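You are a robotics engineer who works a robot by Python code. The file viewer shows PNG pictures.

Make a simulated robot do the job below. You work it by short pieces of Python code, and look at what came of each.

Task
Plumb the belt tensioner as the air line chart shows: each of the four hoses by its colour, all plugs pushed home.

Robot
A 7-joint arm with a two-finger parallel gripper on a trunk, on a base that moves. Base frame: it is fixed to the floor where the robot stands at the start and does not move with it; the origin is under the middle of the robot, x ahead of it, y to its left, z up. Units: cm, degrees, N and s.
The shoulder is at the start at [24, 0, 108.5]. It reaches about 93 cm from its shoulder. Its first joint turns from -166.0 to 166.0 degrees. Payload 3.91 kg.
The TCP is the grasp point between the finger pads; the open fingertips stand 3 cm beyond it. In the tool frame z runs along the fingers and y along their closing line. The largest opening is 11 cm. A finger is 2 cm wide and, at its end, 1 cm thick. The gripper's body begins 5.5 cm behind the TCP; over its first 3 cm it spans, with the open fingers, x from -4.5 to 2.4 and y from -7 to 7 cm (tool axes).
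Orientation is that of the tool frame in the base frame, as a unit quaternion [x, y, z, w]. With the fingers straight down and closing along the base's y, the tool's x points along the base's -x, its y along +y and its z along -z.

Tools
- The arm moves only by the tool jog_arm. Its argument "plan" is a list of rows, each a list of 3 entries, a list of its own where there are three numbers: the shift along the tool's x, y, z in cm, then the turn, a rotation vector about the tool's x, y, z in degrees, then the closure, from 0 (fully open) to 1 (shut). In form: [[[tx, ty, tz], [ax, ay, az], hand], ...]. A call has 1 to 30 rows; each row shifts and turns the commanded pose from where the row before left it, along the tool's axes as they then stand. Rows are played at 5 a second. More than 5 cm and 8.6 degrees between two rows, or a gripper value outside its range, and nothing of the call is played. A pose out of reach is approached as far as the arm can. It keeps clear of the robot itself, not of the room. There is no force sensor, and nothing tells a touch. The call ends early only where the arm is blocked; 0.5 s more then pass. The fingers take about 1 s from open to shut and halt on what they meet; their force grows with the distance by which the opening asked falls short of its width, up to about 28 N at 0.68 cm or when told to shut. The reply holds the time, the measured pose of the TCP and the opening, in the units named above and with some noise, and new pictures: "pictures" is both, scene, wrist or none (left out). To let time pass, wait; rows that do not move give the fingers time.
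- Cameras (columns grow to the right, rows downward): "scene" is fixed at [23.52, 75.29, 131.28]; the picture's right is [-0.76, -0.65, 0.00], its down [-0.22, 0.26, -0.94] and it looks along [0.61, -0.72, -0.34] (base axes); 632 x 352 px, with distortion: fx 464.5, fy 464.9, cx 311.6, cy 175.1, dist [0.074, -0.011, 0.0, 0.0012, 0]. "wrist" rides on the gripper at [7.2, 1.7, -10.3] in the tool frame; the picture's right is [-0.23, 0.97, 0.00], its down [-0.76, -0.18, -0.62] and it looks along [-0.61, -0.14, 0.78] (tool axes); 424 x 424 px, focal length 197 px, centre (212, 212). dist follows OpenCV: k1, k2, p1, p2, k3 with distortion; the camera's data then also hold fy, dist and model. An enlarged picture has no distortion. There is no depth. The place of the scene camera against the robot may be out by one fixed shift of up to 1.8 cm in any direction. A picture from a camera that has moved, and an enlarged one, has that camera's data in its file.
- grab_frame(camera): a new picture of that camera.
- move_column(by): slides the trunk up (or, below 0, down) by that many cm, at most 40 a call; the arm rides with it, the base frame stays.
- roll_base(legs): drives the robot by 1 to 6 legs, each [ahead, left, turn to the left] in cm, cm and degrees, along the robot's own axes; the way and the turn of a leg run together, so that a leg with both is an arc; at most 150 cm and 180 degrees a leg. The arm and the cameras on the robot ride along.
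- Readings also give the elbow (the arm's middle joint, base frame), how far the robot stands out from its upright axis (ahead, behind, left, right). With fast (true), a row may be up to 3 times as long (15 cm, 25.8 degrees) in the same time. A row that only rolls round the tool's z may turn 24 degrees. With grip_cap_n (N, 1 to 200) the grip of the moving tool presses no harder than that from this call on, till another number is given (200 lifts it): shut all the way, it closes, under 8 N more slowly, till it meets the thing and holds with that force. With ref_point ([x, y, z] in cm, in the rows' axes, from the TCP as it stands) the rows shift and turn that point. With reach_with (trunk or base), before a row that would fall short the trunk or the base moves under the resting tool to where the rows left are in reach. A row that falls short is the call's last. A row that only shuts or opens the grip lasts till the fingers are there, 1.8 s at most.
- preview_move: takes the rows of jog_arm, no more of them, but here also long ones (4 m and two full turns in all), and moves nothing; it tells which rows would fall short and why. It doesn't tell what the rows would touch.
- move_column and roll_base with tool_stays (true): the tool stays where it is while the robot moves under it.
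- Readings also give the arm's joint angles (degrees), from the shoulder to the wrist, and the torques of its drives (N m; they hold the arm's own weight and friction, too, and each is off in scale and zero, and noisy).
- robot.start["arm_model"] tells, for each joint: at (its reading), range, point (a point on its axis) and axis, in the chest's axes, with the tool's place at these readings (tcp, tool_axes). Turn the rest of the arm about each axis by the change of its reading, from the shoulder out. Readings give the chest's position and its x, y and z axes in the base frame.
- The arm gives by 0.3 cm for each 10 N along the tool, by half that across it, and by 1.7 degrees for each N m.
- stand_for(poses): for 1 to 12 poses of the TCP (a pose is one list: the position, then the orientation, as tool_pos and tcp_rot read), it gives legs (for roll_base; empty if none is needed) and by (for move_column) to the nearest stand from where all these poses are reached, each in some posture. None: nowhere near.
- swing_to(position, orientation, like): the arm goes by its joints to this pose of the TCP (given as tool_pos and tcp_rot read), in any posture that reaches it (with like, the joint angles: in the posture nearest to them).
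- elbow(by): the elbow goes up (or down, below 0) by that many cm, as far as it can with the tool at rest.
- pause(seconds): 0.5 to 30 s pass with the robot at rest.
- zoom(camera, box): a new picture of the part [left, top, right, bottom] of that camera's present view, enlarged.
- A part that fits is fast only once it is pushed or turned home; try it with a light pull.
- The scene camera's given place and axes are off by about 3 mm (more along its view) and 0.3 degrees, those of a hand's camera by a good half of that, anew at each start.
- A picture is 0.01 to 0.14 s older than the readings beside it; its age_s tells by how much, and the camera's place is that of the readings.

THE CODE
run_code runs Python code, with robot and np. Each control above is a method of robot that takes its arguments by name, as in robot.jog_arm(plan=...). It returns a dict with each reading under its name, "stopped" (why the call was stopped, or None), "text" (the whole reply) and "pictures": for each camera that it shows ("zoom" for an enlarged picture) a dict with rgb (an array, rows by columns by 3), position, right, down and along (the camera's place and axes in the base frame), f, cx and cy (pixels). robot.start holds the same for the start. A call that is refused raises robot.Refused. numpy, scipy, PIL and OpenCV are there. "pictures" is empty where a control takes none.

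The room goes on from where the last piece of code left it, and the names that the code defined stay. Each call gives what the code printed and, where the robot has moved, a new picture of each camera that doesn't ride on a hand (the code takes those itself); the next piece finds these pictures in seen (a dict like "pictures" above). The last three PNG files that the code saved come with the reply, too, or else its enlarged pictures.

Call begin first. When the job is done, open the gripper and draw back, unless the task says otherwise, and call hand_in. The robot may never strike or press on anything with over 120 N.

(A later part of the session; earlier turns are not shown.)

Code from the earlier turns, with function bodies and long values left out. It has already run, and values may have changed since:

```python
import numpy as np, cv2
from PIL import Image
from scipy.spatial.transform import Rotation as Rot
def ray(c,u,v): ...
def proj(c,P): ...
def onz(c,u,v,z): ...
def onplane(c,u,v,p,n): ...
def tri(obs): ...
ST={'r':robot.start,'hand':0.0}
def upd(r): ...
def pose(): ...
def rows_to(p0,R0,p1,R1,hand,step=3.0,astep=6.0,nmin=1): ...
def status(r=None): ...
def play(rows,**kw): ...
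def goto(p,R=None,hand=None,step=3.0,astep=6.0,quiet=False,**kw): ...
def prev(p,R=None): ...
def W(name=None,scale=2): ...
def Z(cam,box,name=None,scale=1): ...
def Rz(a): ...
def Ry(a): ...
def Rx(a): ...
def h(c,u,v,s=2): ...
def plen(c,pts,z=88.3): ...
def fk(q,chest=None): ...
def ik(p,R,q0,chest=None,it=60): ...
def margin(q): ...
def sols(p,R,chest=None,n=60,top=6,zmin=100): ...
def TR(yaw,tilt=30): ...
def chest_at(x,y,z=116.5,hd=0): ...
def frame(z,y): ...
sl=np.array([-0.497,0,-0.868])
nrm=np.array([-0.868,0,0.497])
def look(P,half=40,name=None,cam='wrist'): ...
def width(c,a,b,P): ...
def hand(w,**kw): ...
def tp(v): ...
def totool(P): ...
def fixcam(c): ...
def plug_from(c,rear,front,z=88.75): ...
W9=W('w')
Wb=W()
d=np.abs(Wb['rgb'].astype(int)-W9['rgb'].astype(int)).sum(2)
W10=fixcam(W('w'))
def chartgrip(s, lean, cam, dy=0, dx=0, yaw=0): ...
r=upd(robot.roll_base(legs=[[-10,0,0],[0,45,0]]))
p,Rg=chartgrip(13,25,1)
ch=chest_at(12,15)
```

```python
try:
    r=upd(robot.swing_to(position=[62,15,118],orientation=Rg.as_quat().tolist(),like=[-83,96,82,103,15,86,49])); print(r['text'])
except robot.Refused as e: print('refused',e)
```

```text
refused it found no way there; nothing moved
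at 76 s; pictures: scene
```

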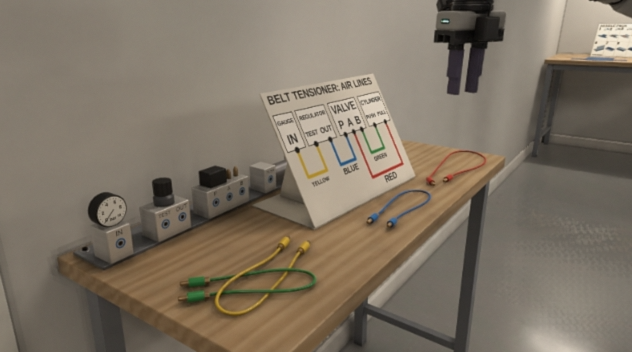

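```python
def jpath(qa,qb,n=8):
    for t in np.linspace(0,1,n+1):
        q=np.array(qa)*(1-t)+np.array(qb)*t;p,Rm,pts,_=fk(q);print('  tcp',p.round(0),'z',Rm[:,2].round(1),'wrist',pts[5].round(0),'elbow',pts[3].round(0))
q0=ST['r']['joint angles']
qs=[q0,[50,55,-35,130,-35,95,60],[0,35,0,130,0,75,55],[-45,55,35,125,10,80,50],[-83,96,82,103,15,86,49]]
for a,b in zip(qs,qs[1:]): print(b);jpath(a,b,3)
```

```text
[50, 55, -35, 130, -35, 95, 60]
  tcp [ 56.  -4. 120.] z [ 0.  0. -1.] wrist [ 56.  -4. 140.] elbow [ 30. -26. 129.]
  tcp [ 55.   6. 120.] z [-0.   0.4 -0.9] wrist [ 56.  -3. 139.] elbow [ 37. -26. 119.]
  tcp [ 51.  12. 122.] z [-0.2  0.7 -0.7] wrist [ 56.  -2. 136.] elbow [ 43. -22. 108.]
  tcp [ 47.  14. 123.] z [-0.5  0.8 -0.3] wrist [ 57.  -2. 130.] elbow [ 46. -15.  99.]
[0, 35, 0, 130, 0, 75, 55]
  tcp [ 47.  14. 123.] z [-0.5  0.8 -0.3] wrist [ 57.  -2. 130.] elbow [ 46. -15.  99.]
  tcp [ 43.  14. 129.] z [-0.8  0.7 -0. ] wrist [ 58.   1. 129.] elbow [49. -7. 95.]
  tcp [ 41.  11. 132.] z [-0.9  0.4  0.3] wrist [ 59.   4. 127.] elbow [50.  1. 92.]
  tcp [ 43.   7. 134.] z [-0.9 -0.   0.5] wrist [ 60.   8. 123.] elbow [48.  8. 89.]
[-45, 55, 35, 125, 10, 80, 50]
  tcp [ 43.   7. 134.] z [-0.9 -0.   0.5] wrist [ 60.   8. 123.] elbow [48.  8. 89.]
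  tcp [ 42.   6. 135.] z [-0.9 -0.2  0.4] wrist [ 60.  10. 127.] elbow [50. 14. 92.]
  tcp [ 43.   4. 135.] z [-0.9 -0.4  0.3] wrist [ 60.  13. 129.] elbow [50. 21. 95.]
  tcp [ 45.   3. 133.] z [-0.8 -0.6  0.2] wrist [ 60.  16. 130.] elbow [47. 28. 99.]
[-83, 96, 82, 103, 15, 86, 49]
  tcp [ 45.   3. 133.] z [-0.8 -0.6  0.2] wrist [ 60.  16. 130.] elbow [47. 28. 99.]
  tcp [ 51.   1. 131.] z [-0.6 -0.8 -0. ] wrist [ 64.  17. 131.] elbow [ 45.  35. 106.]
  tcp [ 58.   5. 125.] z [-0.4 -0.9 -0.2] wrist [ 67.  23. 129.] elbow [ 39.  40. 114.]
  tcp [ 62.  15. 118.] z [-0.2 -0.9 -0.4] wrist [ 66.  33. 126.] elbow [ 32.  43. 121.]
at 76 s; pictures: none, as the robot has not moved
```

```python
qs=[q0,[78,95,-57,123,-59,60,62],[65,80,-50,125,-55,10,60],[35,50,-25,128,-30,-35,55],[0,38,0,130,0,-50,50],[-40,55,30,126,20,-25,50],[-68,78,62,114,20,25,50],[-78,88,74,107,17,55,50],[-83,96,82,103,15,86,49]]
for a,b in zip(qs,qs[1:]): print(b);jpath(a,b,2)
```

```text
[78, 95, -57, 123, -59, 60, 62]
  tcp [ 56.  -4. 120.] z [ 0.  0. -1.] wrist [ 56.  -4. 140.] elbow [ 30. -26. 129.]
  tcp [ 62.   4. 121.] z [ 0.3  0.4 -0.9] wrist [ 57.  -4. 139.] elbow [ 32. -27. 126.]
  tcp [ 65.  11. 126.] z [ 0.4  0.7 -0.6] wrist [ 57.  -3. 138.] elbow [ 35. -27. 122.]
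[65, 80, -50, 125, -55, 10, 60]
  tcp [ 65.  11. 126.] z [ 0.4  0.7 -0.6] wrist [ 57.  -3. 138.] elbow [ 35. -27. 122.]
  tcp [ 66.  16. 136.] z [ 0.4  0.9 -0.1] wrist [ 57.  -2. 137.] elbow [ 38. -26. 117.]
  tcp [ 65.  15. 146.] z [0.4 0.8 0.5] wrist [ 58.  -1. 136.] elbow [ 42. -24. 113.]
[35, 50, -25, 128, -30, -35, 55]
  tcp [ 65.  15. 146.] z [0.4 0.8 0.5] wrist [ 58.  -1. 136.] elbow [ 42. -24. 113.]
  tcp [ 63.   7. 153.] z [0.3 0.3 0.9] wrist [ 58.   0. 134.] elbow [ 48. -17. 104.]
  tcp [ 70.  -3. 147.] z [ 0.5 -0.2  0.8] wrist [ 59.   1. 130.] elbow [49. -8. 96.]
[0, 38, 0, 130, 0, -50, 50]
  tcp [ 70.  -3. 147.] z [ 0.5 -0.2  0.8] wrist [ 59.   1. 130.] elbow [49. -8. 96.]
  tcp [ 74.   0. 142.] z [ 0.7 -0.2  0.7] wrist [ 60.   4. 128.] elbow [51.  0. 93.]
  tcp [ 78.   8. 135.] z [0.9 0.  0.5] wrist [ 60.   8. 125.] elbow [49.  8. 91.]
[-40, 55, 30, 126, 20, -25, 50]
  tcp [ 78.   8. 135.] z [0.9 0.  0.5] wrist [ 60.   8. 125.] elbow [49.  8. 91.]
  tcp [ 74.  13. 144.] z [0.7 0.1 0.7] wrist [ 60.  11. 129.] elbow [51. 16. 95.]
  tcp [ 70.  14. 149.] z [ 0.5 -0.   0.9] wrist [ 60.  15. 131.] elbow [49. 26. 99.]
[-68, 78, 62, 114, 20, 25, 50]
  tcp [ 70.  14. 149.] z [ 0.5 -0.   0.9] wrist [ 60.  15. 131.] elbow [49. 26. 99.]
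  tcp [ 70.   5. 147.] z [ 0.4 -0.5  0.8] wrist [ 63.  16. 132.] elbow [ 46.  34. 105.]
  tcp [ 73.   3. 136.] z [ 0.4 -0.9  0.3] wrist [ 65.  21. 129.] elbow [ 40.  39. 111.]
[-78, 88, 74, 107, 17, 55, 50]
  tcp [ 73.   3. 136.] z [ 0.4 -0.9  0.3] wrist [ 65.  21. 129.] elbow [ 40.  39. 111.]
  tcp [ 72.   5. 130.] z [ 0.3 -1.   0.1] wrist [ 66.  24. 128.] elbow [ 38.  41. 114.]
  tcp [ 70.   8. 124.] z [ 0.2 -1.  -0.1] wrist [ 67.  28. 127.] elbow [ 35.  42. 117.]
[-83, 96, 82, 103, 15, 86, 49]
  tcp [ 70.   8. 124.] z [ 0.2 -1.  -0.1] wrist [ 67.  28. 127.] elbow [ 35.  42. 117.]
  tcp [ 66.  11. 121.] z [-0.  -1.  -0.3] wrist [ 67.  31. 126.] elbow [ 33.  42. 119.]
  tcp [ 62.  15. 118.] z [-0.2 -0.9 -0.4] wrist [ 66.  33. 126.] elbow [ 32.  43. 121.]
at 76 s; pictures: none, as the robot has not moved
```

```python
r=upd(robot.roll_base(legs=[[-6,0,0]]))
def swingq(q):
    p,Rm,_,_=fk(q)
    r=upd(robot.swing_to(position=p.tolist(),orientation=Rot.from_matrix(Rm).as_quat().tolist(),like=[float(a) for a in q])); status(r); return r
try:
    for q in qs[1:]:
        r=swingq(q)
        if r['stopped']: break
except robot.Refused as e: print('refused',q,e)
print(ST['r']['trunk travel left (down, up)'])
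```

```text
t 79.5 pos [59.4, 10.87, 126.64] q [0.886, -0.083, 0.194, -0.414] open 3.15 J [84.8, 107.3, -62.6, 122.6, -45.1, 49.5, 52.0] elb [24.17, -26.39, 129.07] stopped None
refused [65, 80, -50, 125, -55, 10, 60] it found no way there; nothing moved
[-68.5, -0.3]
at 80 s; pictures: scene
```

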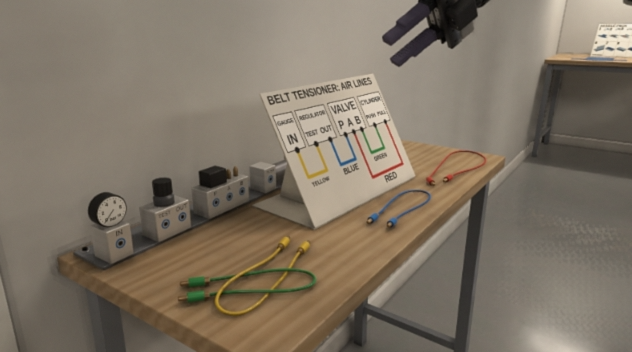

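```python
def chartgripR(s,lean,dy=0,dx=0,yaw=0):
    p=np.array([79.25,-33.9,88.3])-sl*s - nrm*0.15+np.array([dx,dy+0.5,0])
    z=np.cos(np.radians(lean))*np.array([0,1,0])+np.sin(np.radians(lean))*sl
    return p,Rz(yaw)*frame(z,-nrm)
for base in [(15,-55),(18,-65)]:
  ch=chest_at(*base); print('BASE',base)
  for dy in (-8,0,-20,-35):
    p,R=chartgripR(13,25,dy); print(p,R.as_matrix()[:,0]); sols(p,R,ch,n=30,top=3,zmin=112)
```

```text
BASE (15, -55)
[ 85.84 -41.4   99.51] [0.45 0.42 0.79]
  m0 [ -19.  123.  147.   99.   82.  101. -125.] elbow [ 70. -46. 134.]
  m0 [ -32.  113.  128.   99.   94.  115. -126.] elbow [ 69. -40. 129.]
  m0 [ -19.  123.  147.   99.   82.  100. -125.] elbow [ 70. -46. 134.]
[ 85.84 -33.4   99.51] [0.45 0.42 0.79]
  m36 [  46.   88. -102.   99.  -23.   48.  -54.] elbow [ 67. -78. 114.]
  m1 [ -29.  122.  146.   99.   90.   98. -121.] elbow [ 68. -41. 133.]
  m0 [ -43.  110.  124.   99.  106.  115. -118.] elbow [ 66. -34. 127.]
[ 85.84 -53.4   99.51] [0.45 0.42 0.79]
  m2 [  -6.  120.  145.   93.   72.  107. -130.] elbow [ 72. -53. 132.]
  m0 [  -5.  121.  147.   93.   71.  106. -129.] elbow [ 72. -54. 132.]
  m0 [ -13.  115.  134.   93. -101. -115.   48.] elbow [ 72. -50. 129.]
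[ 85.84 -68.4   99.51] [0.45 0.42 0.79]
  m0 [  54.  112. -143.   76. -164.  -90.   80.] elbow [ 61. -82. 128.]
BASE (18, -65)
[ 85.84 -41.4   99.51] [0.45 0.42 0.79]
  m35 [  46.   89. -103.  105.  -22.   42.  -53.] elbow [ 69. -88. 115.]
  m0 [ -34.  124.  144.  105.   93.   97. -123.] elbow [ 69. -49. 134.]
  m0 [ -48.  111.  123.  105.  107.  115. -120.] elbow [ 67. -41. 128.]
[ 85.84 -33.4   99.51] [0.45 0.42 0.79]
  m29 [  34.   95. -108.  102.   -9.   33.  -60.] elbow [ 74. -82. 119.]
  m1 [ -42.  123.  145.  102.  100.   93. -117.] elbow [ 67. -45. 134.]
  m0 [ -59.  105.  118.  102.  121.  115. -109.] elbow [ 63. -36. 124.]
[ 85.84 -53.4   99.51] [0.45 0.42 0.79]
  m0 [ -20.  124.  144.  105.   80.  102. -130.] elbow [ 72. -56. 134.]
  m0 [ -31.  115.  129.  105.   90.  115. -131.] elbow [ 72. -50. 130.]
  m0 [ -31.  115.  129.  105.  -90. -115.   49.] elbow [ 72. -50. 130.]
[ 85.84 -68.4   99.51] [0.45 0.42 0.79]
  m3 [  -2.  120.  144.   95.   67.  109. -135.] elbow [ 75. -66. 132.]
  m0 [   0.  121.  147.   95.   65.  107. -134.] elbow [ 74. -67. 133.]
  m0 [  -7.  116.  135.   95. -108. -115.   42.] elbow [ 76. -63. 130.]
at 80 s; pictures: none, as the robot has not moved
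```

```python
def ikj2(p,R,j2,q0,chest=None,it=100):
    q=np.array(q0,float);q[1]=j2;Rt=R.as_matrix()
    for k in range(it):
        pp,Rm,pts,axs=fk(q,chest)
        e=np.r_[np.array(p)-pp,20*Rot.from_matrix(Rt@Rm.T).as_rotvec()]
        if np.linalg.norm(e)<0.02: return q,pts
        J=np.vstack([np.cross(axs,pp-pts).T,20*axs.T]);J[:,1]=0
        dq=np.degrees(J.T@np.linalg.solve(J@J.T+0.3*np.eye(6),e)); dq*=min(1,20/np.abs(dq).max())
        q=q+dq
    return None,None
def show(p,R,chest=None,seed=[50,100,-100,100,-60,60,0],j2s=(100,)):
    for j2 in j2s:
        q,pts=ikj2(p,R,j2,seed,chest)
        if q is None: print('   none',p);continue
        q=(q+180)%360-180
        print('  ',np.array(p).round(0),'m%.0f'%margin(q),q.round(0),'elbow',pts[3].round(0))
for base in [(15,-55),(18,-68)]:
  ch=chest_at(*base); print('BASE',base)
  for dy in (-8,0,-20,-35):
    p,R=chartgripR(13,25,dy); show(p,R,ch,j2s=(95,108))
_,RgR=chartgripR(13,25)
prev([58,8,120],RgR)
```

```text
BASE (15, -55)
   [ 86. -41. 100.] m29 [  53.   95. -108.   99.  -11.   54.  -66.] elbow [ 63. -82. 119.]
   [ 86. -41. 100.] m16 [  46.  108. -122.   99.   12.   54.  -84.] elbow [ 65. -78. 126.]
   [ 86. -33. 100.] m29 [  44.   95. -108.   99.  -10.   46.  -64.] elbow [ 67. -78. 119.]
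   [ 86. -33. 100.] m16 [  38.  108. -122.   99.   16.   47.  -83.] elbow [ 68. -74. 126.]
   [ 86. -53. 100.] m29 [  63.   95. -109.   93.  -12.   69.  -71.] elbow [ 59. -85. 119.]
   [ 86. -53. 100.] m16 [  56.  108. -124.   93.    7.   68.  -86.] elbow [ 61. -82. 126.]
   [ 86. -68. 100.] m26 [  68.   95. -111.   76.  -12.   89.  -78.] elbow [ 56. -87. 118.]
   [ 86. -68. 100.] m14 [  59.  108. -133.   76.    8.   89.  -94.] elbow [ 59. -84. 125.]
BASE (18, -68)
   [ 86. -41. 100.] m29 [  40.   95. -108.  104.  -11.   38.  -61.] elbow [ 72. -89. 119.]
   [ 86. -41. 100.] m16 [  35.  108. -120.  104.   19.   39.  -84.] elbow [ 72. -85. 126.]
   [ 86. -33. 100.] m29 [  29.   95. -108.  100.   -9.   31.  -59.] elbow [ 75. -83. 119.]
   [ 86. -33. 100.] m16 [  23.  108. -122.  100.   26.   34.  -85.] elbow [ 75. -79. 126.]
   [ 86. -53. 100.] m29 [  55.   95. -108.  105.  -13.   50.  -65.] elbow [ 65. -96. 119.]
   [ 86. -53. 100.] m16 [  49.  108. -120.  105.   10.   50.  -83.] elbow [ 67. -92. 126.]
   [ 86. -68. 100.] m29 [  68.   95. -108.   98.  -14.   69.  -71.] elbow [  58. -100.  119.]
   [ 86. -68. 100.] m16 [  62.  108. -122.   98.    4.   68.  -86.] elbow [ 61. -97. 126.]
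every row is in reach
at 80 s; pictures: scene
```

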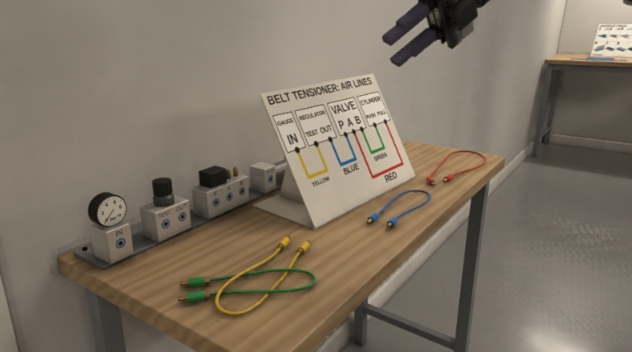

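```python
goto([58,8,120],RgR,astep=8)
r=upd(robot.roll_base(legs=[[0,-64,0],[20,0,0]])); status(r); print(r['robot x, y, heading'],r['chest position'])
p,R=chartgripR(13,25,-12)
prev(p,R)
goto([84,-52,108],RgR)
W11=fixcam(W('w'))
```

```text
t 82.5 pos [58.02, 7.96, 119.94] q [0.674, 0.479, 0.214, -0.52] open 3.15 J [66.8, 72.7, -59.1, 106.1, -38.4, 87.5, -20.0] elb [34.48, -23.4, 108.12] stopped None
t 90.5 pos [58.22, -33.53, 119.89] q [0.673, 0.479, 0.214, -0.521] open 3.15 J [66.8, 72.7, -59.1, 106.1, -38.4, 87.5, -20.0] elb [34.98, -65.17, 108.2] stopped stopped in leg 1: the robot was blocked (the scanner: something stands in the base's way); the commanded pose is now the measured one
[-6.17, -34.66, 0.1] [8.29, -34.21, 117.02]
would fall short: row 1 (row 1: joint 6 at its end (1 is at the shoulder); short by 7.0 cm and 0.0 degrees; no clear posture reaches the last pose from here; it does with the base 20.0 cm ahead and 0.0 to the left; with reach_with the robot looks for a place from which the rows are in reach)
t 93.0 pos [77.93, -47.95, 111.08] q [0.673, 0.48, 0.215, -0.52] open 3.15 J [40.3, 89.3, -81.8, 26.6, -30.0, 115.9, -65.1] elb [48.05, -54.67, 117.19] stopped None
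at 93 s; pictures: scene, w.png
```

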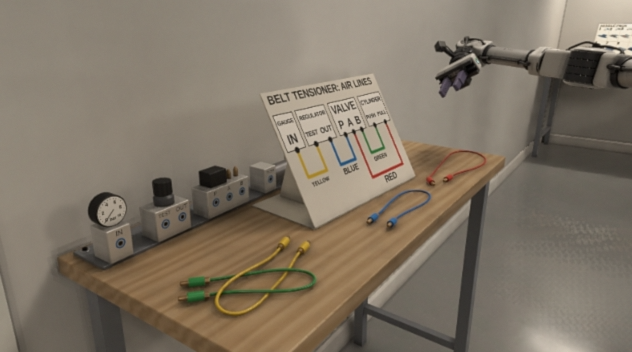

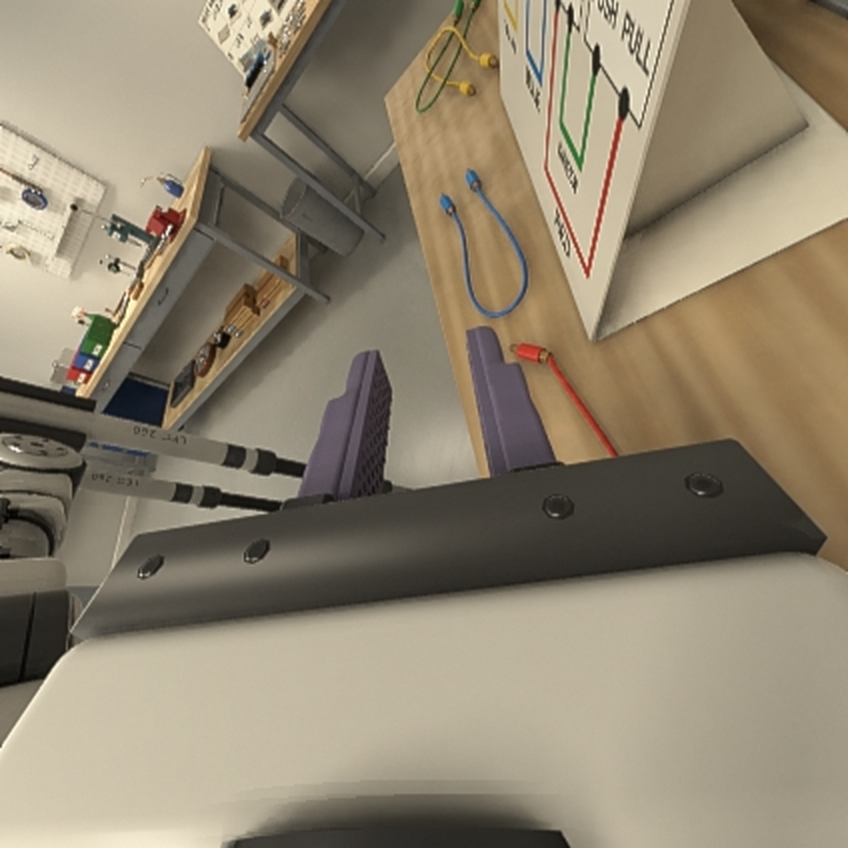

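```python
Rl=TR(-150,0)
r=prev([55,-65,116],Rl)
if 'every row' in r['text']:
    goto([55,-65,116],Rl,astep=8)
    W12=fixcam(W('w'))
```

```text
every row is in reach
t 95.4 pos [54.87, -64.69, 116.08] q [0.966, 0.258, 0.0, -0.001] open 3.15 J [94.6, 112.7, -79.2, 100.2, -65.6, 95.9, -20.5] elb [19.06, -67.33, 131.68] stopped None
at 95 s; pictures: scene, w.png
```

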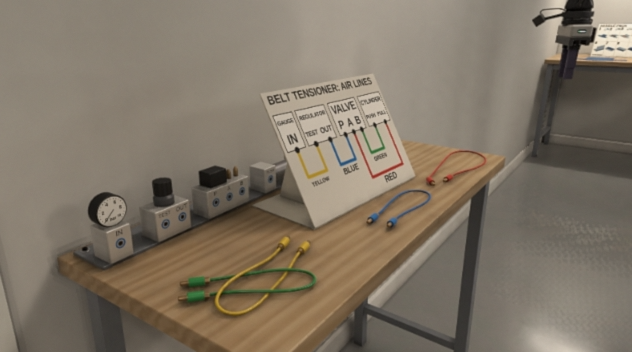

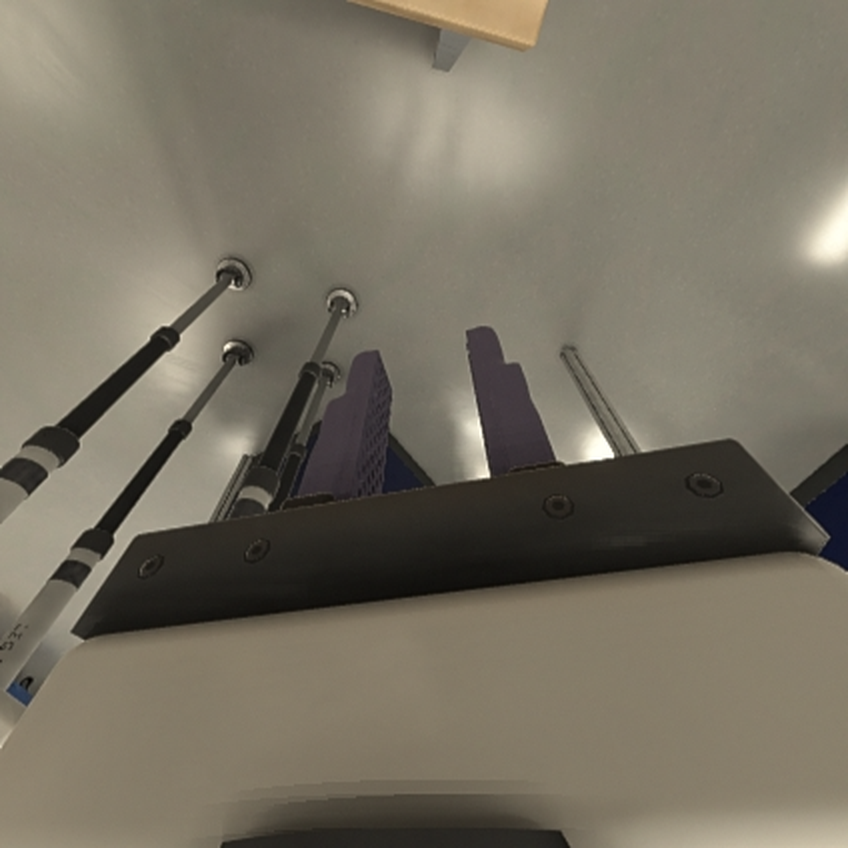

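```python
print(onz(*h(W12,568,350),0),onz(*h(W12,247,455),0),onz(*h(W12,340,302),0),onz(*h(W12,232,273),0))
Rl=TR(-150,18)
r=prev([55,-68,110],Rl)
if 'every row' in r['text']:
    goto([55,-68,110],Rl,astep=8)
W13=fixcam(W('w'))
```

```text
[  12.21 -130.47    0.  ] [-73.96 -21.79   0.  ] [  6.3  -49.88   0.  ] [  5.84 -15.89  -0.  ]
every row is in reach
t 96.5 pos [55.08, -68.0, 110.11] q [0.954, 0.254, -0.154, 0.04] open 3.15 J [85.3, 112.0, -91.9, 94.9, -74.8, 103.6, -21.6] elb [24.36, -67.3, 130.56] stopped None
at 96 s; pictures: scene, w.png
```

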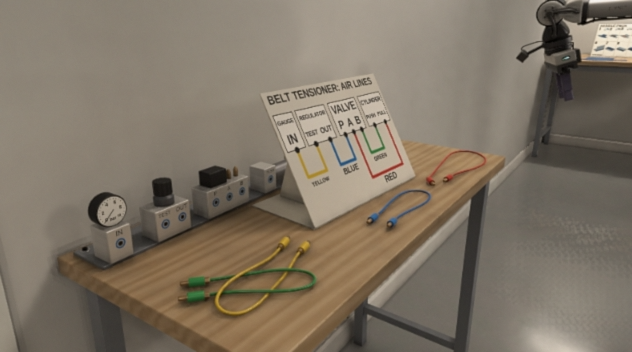

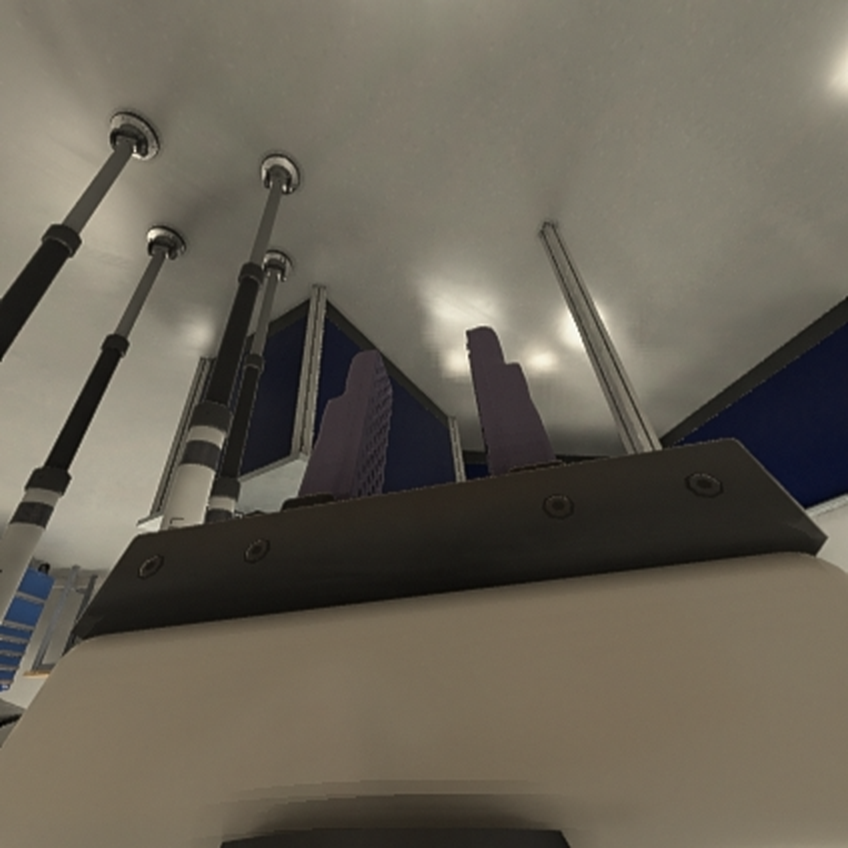

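```python
for uv in [(318,287),(453,418),(205,360),(547,225),(848,297),(665,440)]: print(uv,onz(*h(W13,*uv),0))
P=onz(*h(W13,318,287),0);o,d=ray(*h(W13,303,458));t=np.linalg.norm((P-o)[:2])/np.linalg.norm(d[:2]);print(o+t*d)
Rl=frame([0.1,-1,-0.6],[0,-0.6,1]); 
if Rl.as_matrix()[0,0]<0: Rl=frame([0.1,-1,-0.6],[0,0.6,-1])
print(Rl.as_matrix())
r=prev([58,-72,118],Rl)
if 'every row' in r['text']:
    goto([58,-72,118],Rl,astep=8)
W14=fixcam(W('w'))
```

```text
(318, 287) [-27.56 -63.22   0.  ]
(453, 418) [ -93.87 -138.58    0.  ]
(205, 360) [-74.57 -22.11   0.  ]
(547, 225) [  13.05 -129.68    0.  ]
(848, 297) [  18.81 -265.97    0.  ]
(665, 440) [ -90.26 -280.18    0.  ]
[-27.57 -64.53  67.3 ]
[[ 1.    0.    0.09]
 [ 0.07 -0.51 -0.85]
 [ 0.04  0.86 -0.51]]
every row is in reach
t 98.6 pos [58.01, -72.1, 118.05] q [0.868, 0.021, 0.038, 0.494] open 3.15 J [89.1, 113.2, -86.6, 115.2, -123.8, 103.6, 19.5] elb [22.44, -67.1, 131.48] stopped None
at 99 s; pictures: scene, w.png
```

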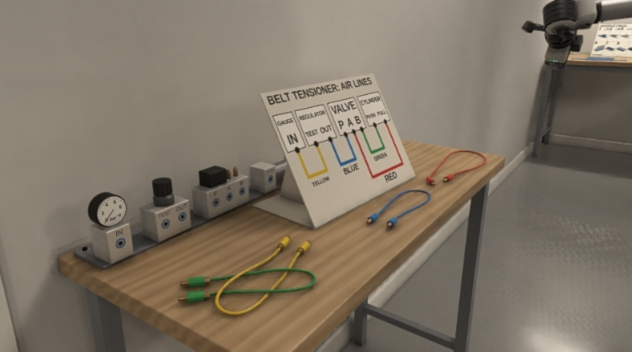

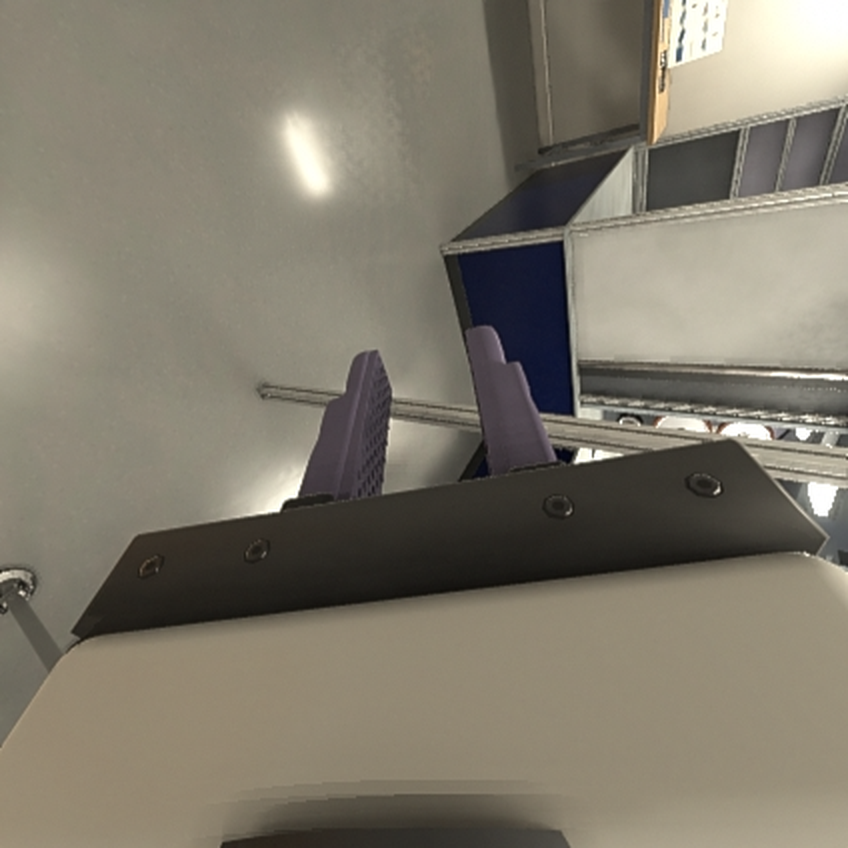

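```python
goto([58,-50,116],TR(-150,0),astep=8)
goto([58,-40,116],RgR,astep=8)
r=upd(robot.roll_base(legs=[[23,0,0],[0,-23,0]])); status(r); print(r['robot x, y, heading'],r['chest position'])
if not r['stopped']:
    r=prev([85,-50,106],RgR)
    if 'every row' in r['text']: goto([85,-50,106],RgR)
W11=fixcam(W('w'))
```

```text
t 101.0 pos [57.83, -49.96, 116.09] q [0.965, 0.261, 0.001, -0.001] open 3.15 J [80.4, 105.6, -70.5, 110.3, -68.2, 101.9, 5.0] elb [27.28, -67.6, 127.8] stopped None
t 103.5 pos [58.19, -40.0, 115.74] q [0.677, 0.475, 0.216, -0.519] open 3.15 J [72.5, 68.8, -61.0, 102.0, -39.4, 95.6, -26.3] elb [31.6, -65.9, 105.75] stopped None
t 107.5 pos [81.57, -62.6, 115.79] q [0.677, 0.475, 0.215, -0.519] open 3.15 J [72.6, 68.9, -61.0, 102.0, -39.5, 95.6, -26.2] elb [55.27, -88.13, 105.45] stopped None
[17.44, -56.98, 0.2] [31.55, -56.79, 116.9]
every row is in reach
t 109.1 pos [84.82, -50.07, 105.99] q [0.674, 0.479, 0.21, -0.522] open 3.15 J [63.3, 61.0, -71.1, 105.5, -52.8, 82.7, -28.3] elb [59.28, -83.98, 100.66] stopped None
at 109 s; pictures: scene, w.png
```

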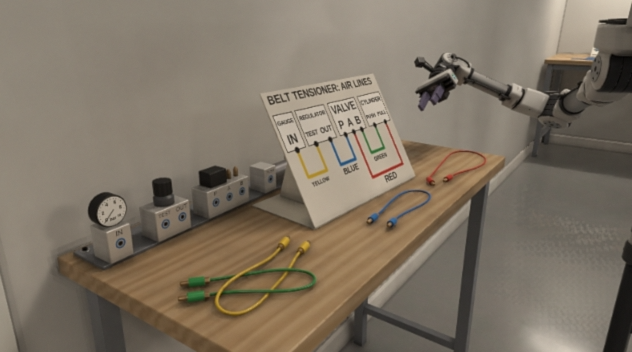

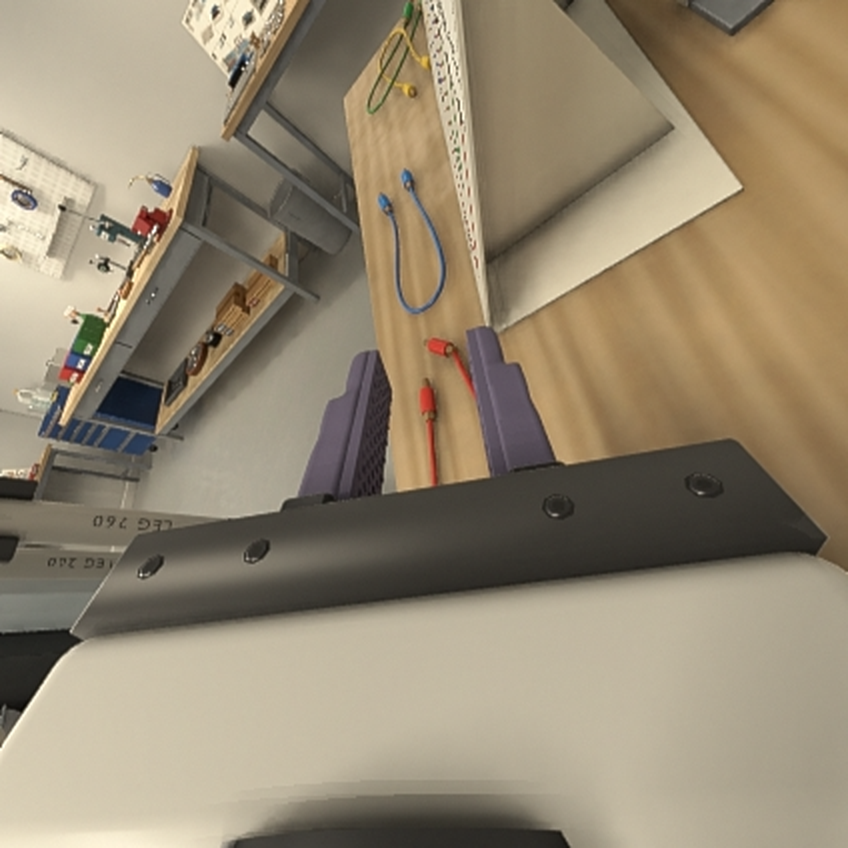

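```python
status(upd(robot.elbow(by=14)))
ST['hand']=1-4/11
pg,_=chartgripR(13,25,0)
zt_=RgR.apply([0,0,1])
goto(pg-7*zt_,RgR,step=2)
W15=fixcam(W('w'))
look(pg,60,'s1',cam='scene');
```

```text
t 110.5 pos [84.78, -50.06, 105.98] q [0.676, 0.478, 0.212, -0.52] open 3.15 J [67.3, 84.7, -90.9, 105.6, -29.3, 66.7, -47.0] elb [58.9, -88.09, 113.59] stopped None
t 112.1 pos [87.48, -39.65, 102.17] q [0.673, 0.479, 0.214, -0.521] open 4.04 J [53.7, 82.1, -94.3, 102.2, -33.1, 55.6, -45.5] elb [65.57, -83.16, 111.89] stopped None
at 112 s; pictures: scene, w.png, s1.png
```

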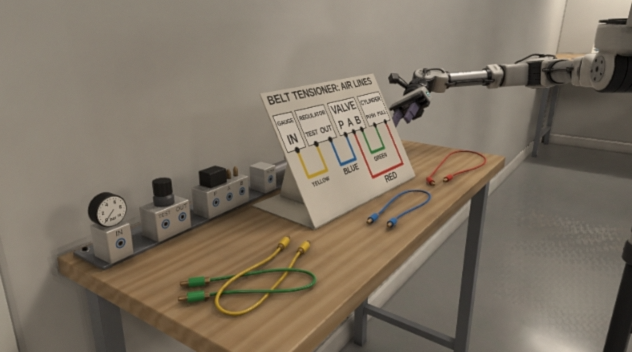

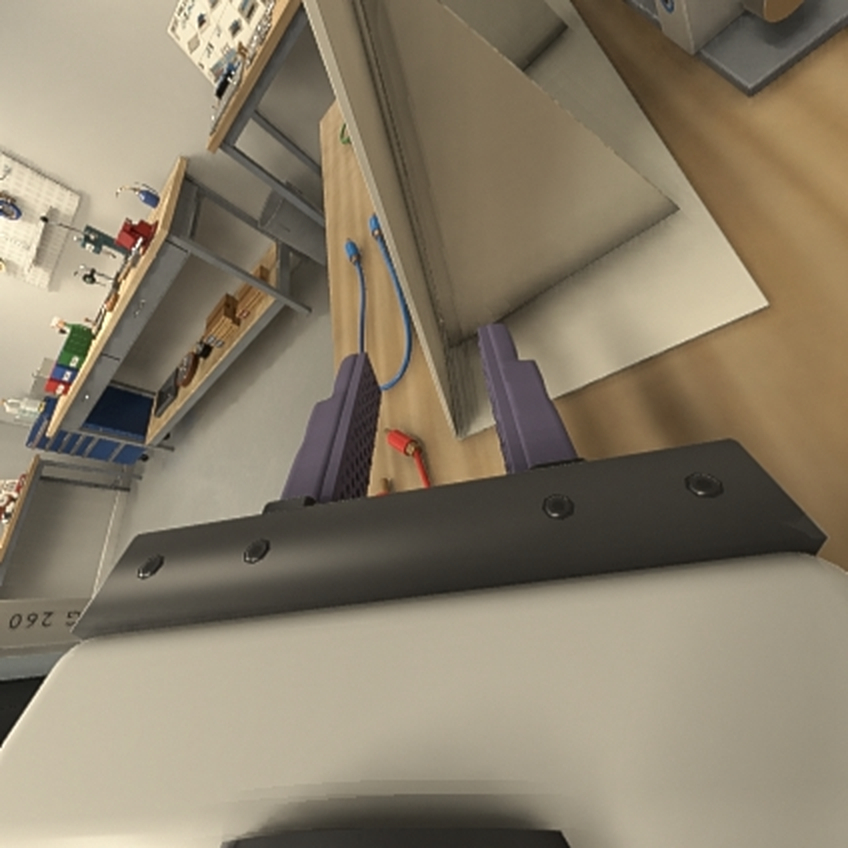

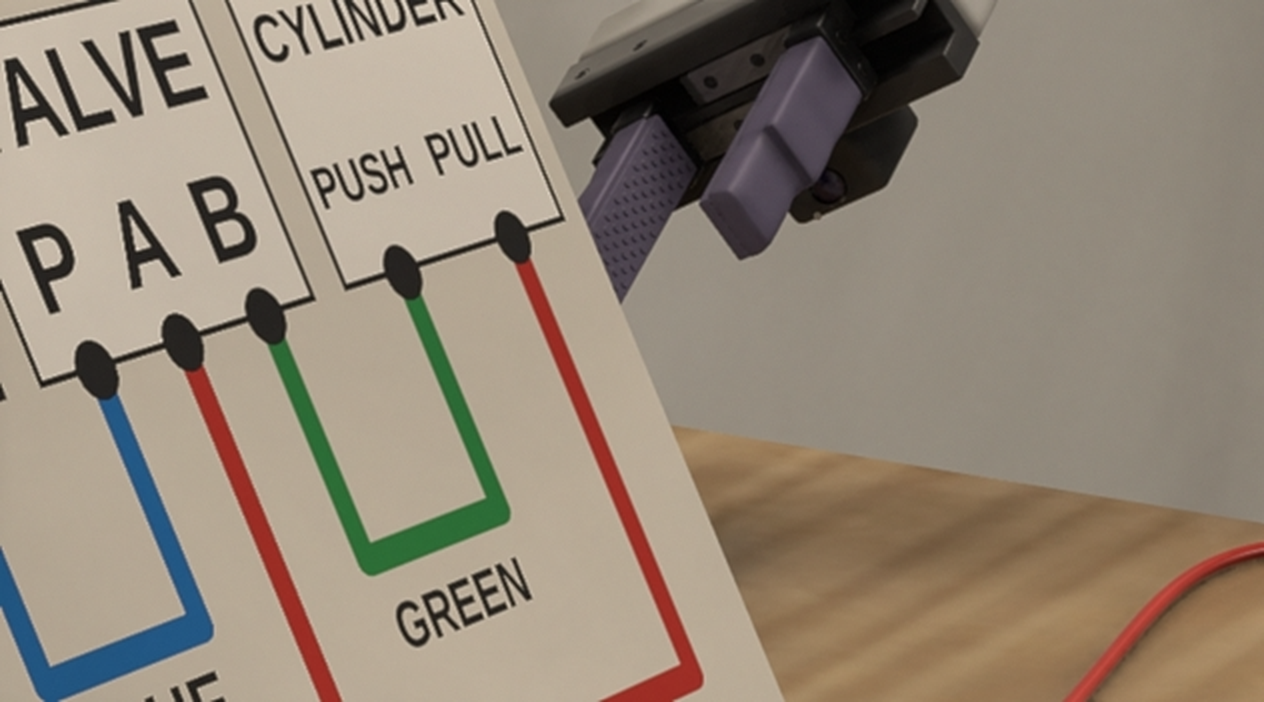

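```python
for uv in [(305,3),(327,3),(457,435),(768,304)]:
    P=onplane(*h(W15,*uv),[0,-33.9,0],np.array([0,1,0]));print(P,totool(P))
print(onz(*h(W15,768,304),88.1),onz(*h(W15,459,437),88.1),onz(*h(W15,752,95),88.0))
goto(pg,RgR,step=1.5)
Z16=fixcam(Z('wrist',[132,100,292,260],'z',2))
look(pg,40,'s1',cam='scene');
```

```text
[ 90.97 -33.9  109.41] [ 9.7  -0.55  1.83]
[ 91.32 -33.9  109.09] [ 9.6  -0.09  1.88]
[ 79.66 -33.9   89.25] [-11.27  -0.36  11.59]
[ 98.07 -33.9   88.62] [-3.48 15.93  7.92]
[ 98.16 -33.62  88.1 ] [ 79.04 -33.49  88.1 ] [102.58 -20.54  88.  ]
t 113.5 pos [85.85, -33.3, 99.56] q [0.673, 0.479, 0.214, -0.521] open 4.04 J [47.7, 80.3, -97.1, 104.2, -36.6, 47.0, -43.1] elb [68.13, -80.73, 110.68] stopped None
at 113 s; pictures: scene, z.png, s1.png
```

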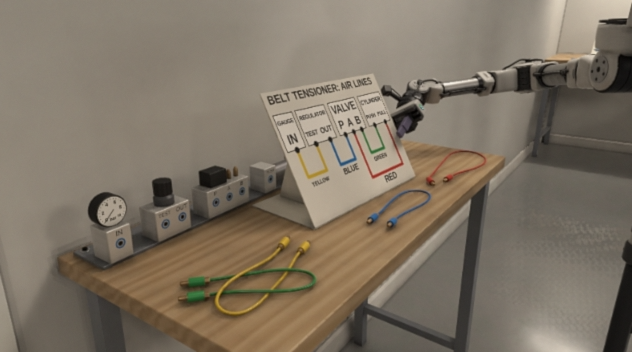

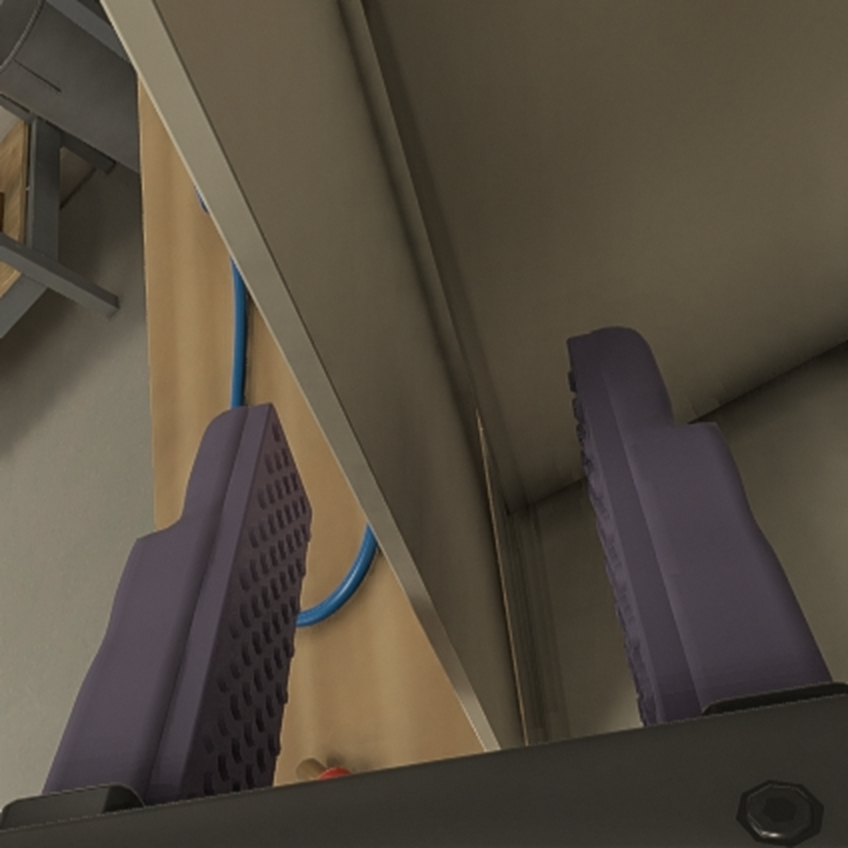

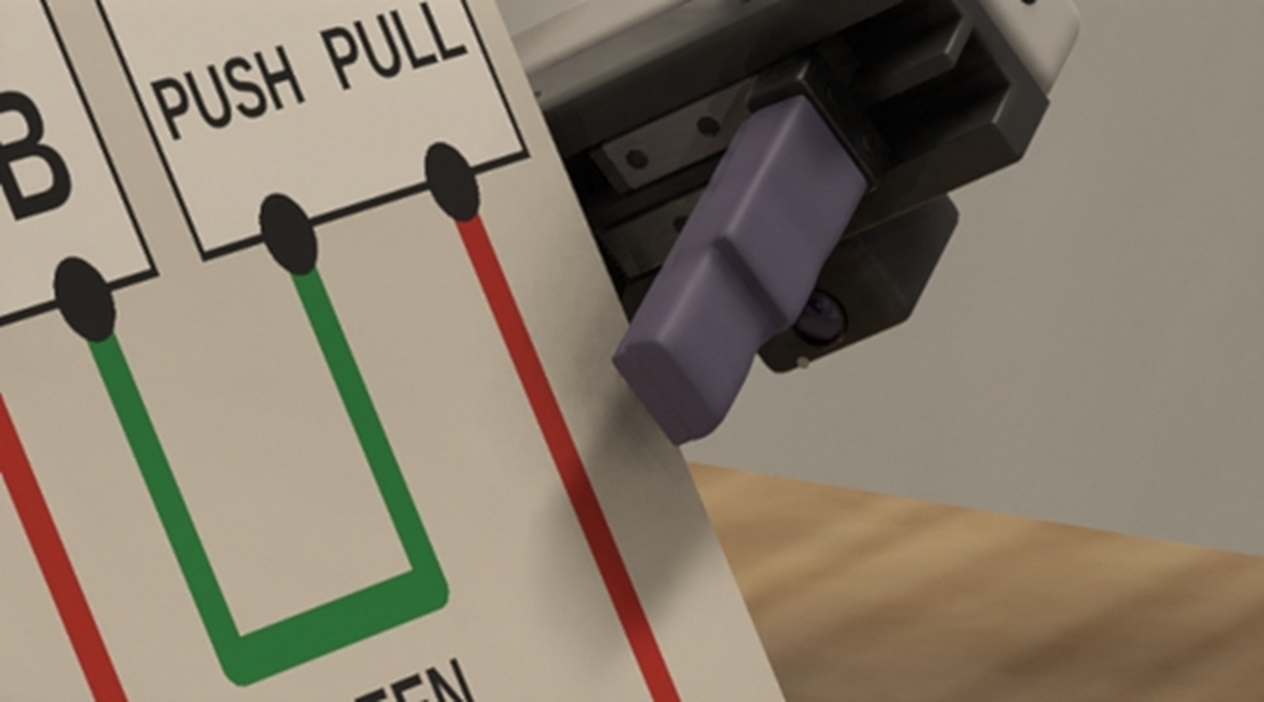

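```python
for uv in [(100,0),(148,0),(487,750),(500,748)]:
    print(totool(onplane(*h(Z16,*uv),[0,-33.6,0],np.array([0,1,0]))))
def rel(d,rv=(0,0,0),n=1,**kw):
    # shift the commanded pose by d (base frame), n rows
    p,R=pose(); t=(R.inv().apply(np.array(d,float))/n).tolist(); a=(R.inv().apply(np.array(rv,float))/n).tolist()
    r=upd(robot.jog_arm(plan=[[t,a,ST['hand']]]*n,**kw)); return r
status(rel(RgR.apply([0,-0.3,0])+np.array([0,1.0,0]),n=2))
Sref=Z('scene',[240,60,430,240])
status(hand(0)); print(ST['r']['joint torques'])
PG0=pose()
Sa=Z('scene',[240,60,430,240])
status(rel([0,-1.5,0],n=5)); print(ST['r']['joint torques'])
Sb=Z('scene',[240,60,430,240])
Image.fromarray(np.vstack([(Sref['rgb']/2+Sa['rgb']/2),(Sref['rgb']/2+Sb['rgb']/2)]).astype(np.uint8)).save('d.png')
Z16=fixcam(Z('wrist',[132,100,292,260],'z',2))
```

```text
[ 6.75 -0.55 -3.47]
[ 6.68 -0.28 -3.44]
[-6.72 -0.56  2.8 ]
[-6.72 -0.32  2.8 ]
t 114.3 pos [85.69, -32.49, 99.91] q [0.674, 0.479, 0.215, -0.52] open 4.04 J [46.6, 80.6, -97.0, 104.5, -36.8, 45.9, -42.3] elb [69.0, -79.76, 110.85] stopped None
t 115.2 pos [85.67, -32.48, 99.94] q [0.674, 0.478, 0.214, -0.521] open 0.28 J [46.6, 80.7, -97.0, 104.5, -36.7, 45.9, -42.2] elb [69.0, -79.76, 110.85] stopped None
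[0.13, 16.13, 8.73, 0.95, 0.61, -0.43, -0.01]
t 116.5 pos [85.44, -33.8, 99.87] q [0.675, 0.478, 0.214, -0.52] open 0.28 J [48.6, 81.2, -97.5, 105.2, -35.6, 46.7, -43.4] elb [67.66, -80.84, 111.16] stopped None
[0.33, 16.15, 6.93, 0.56, 0.12, -0.02, -0.02]
at 117 s; pictures: scene, d.png, z.png
```

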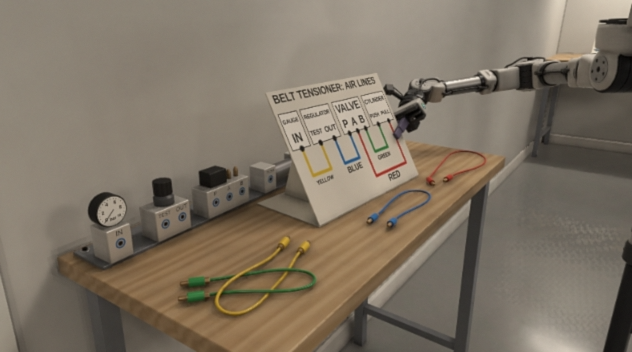

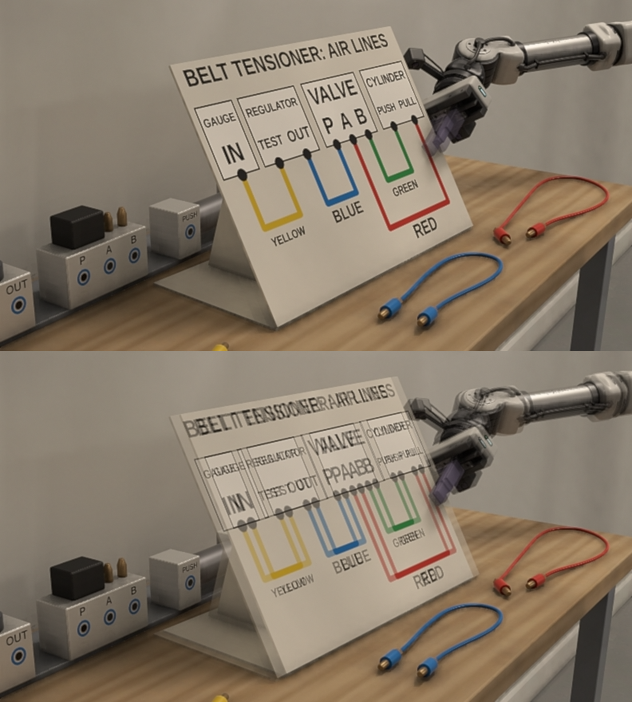

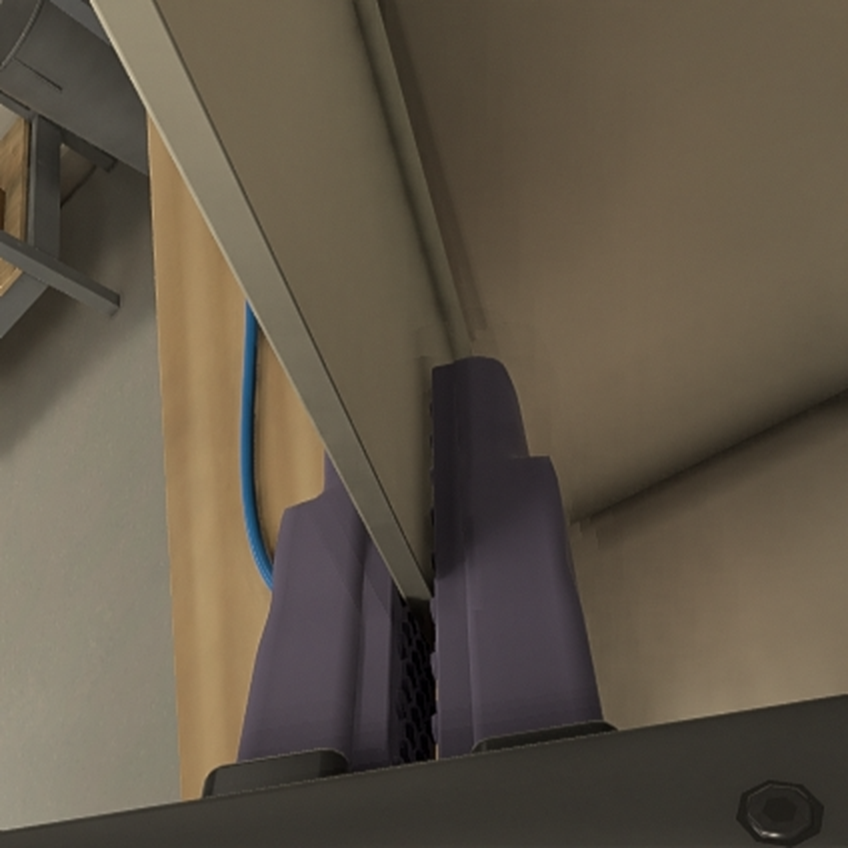

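```python
def chart_to(dx,dy,yaw,dz=0,step=1.0):
    return goto(PG0[0]+np.array([dx,dy,dz]),Rz(yaw)*PG0[1],step=step,astep=1)
chart_to(1.2,-10,2)
r=chart_to(3,-20,4)
look([88,-35,95],110,'s1',cam='scene'); W('w'); print(r['joint torques'])
```

```text
t 118.6 pos [86.97, -42.49, 99.8] q [0.665, 0.491, 0.204, -0.524] open 0.28 J [56.3, 80.0, -95.8, 100.5, -33.6, 60.6, -49.5] elb [64.13, -84.15, 110.86] stopped None
t 121.3 pos [88.79, -52.62, 99.89] q [0.658, 0.501, 0.195, -0.527] open 0.28 J [61.8, 80.2, -94.3, 91.5, -31.2, 75.8, -56.4] elb [61.57, -85.89, 110.71] stopped None
[-0.59, 18.06, 10.03, 1.17, 1.54, -0.19, -0.1]
at 121 s; pictures: scene, s1.png, w.png
```

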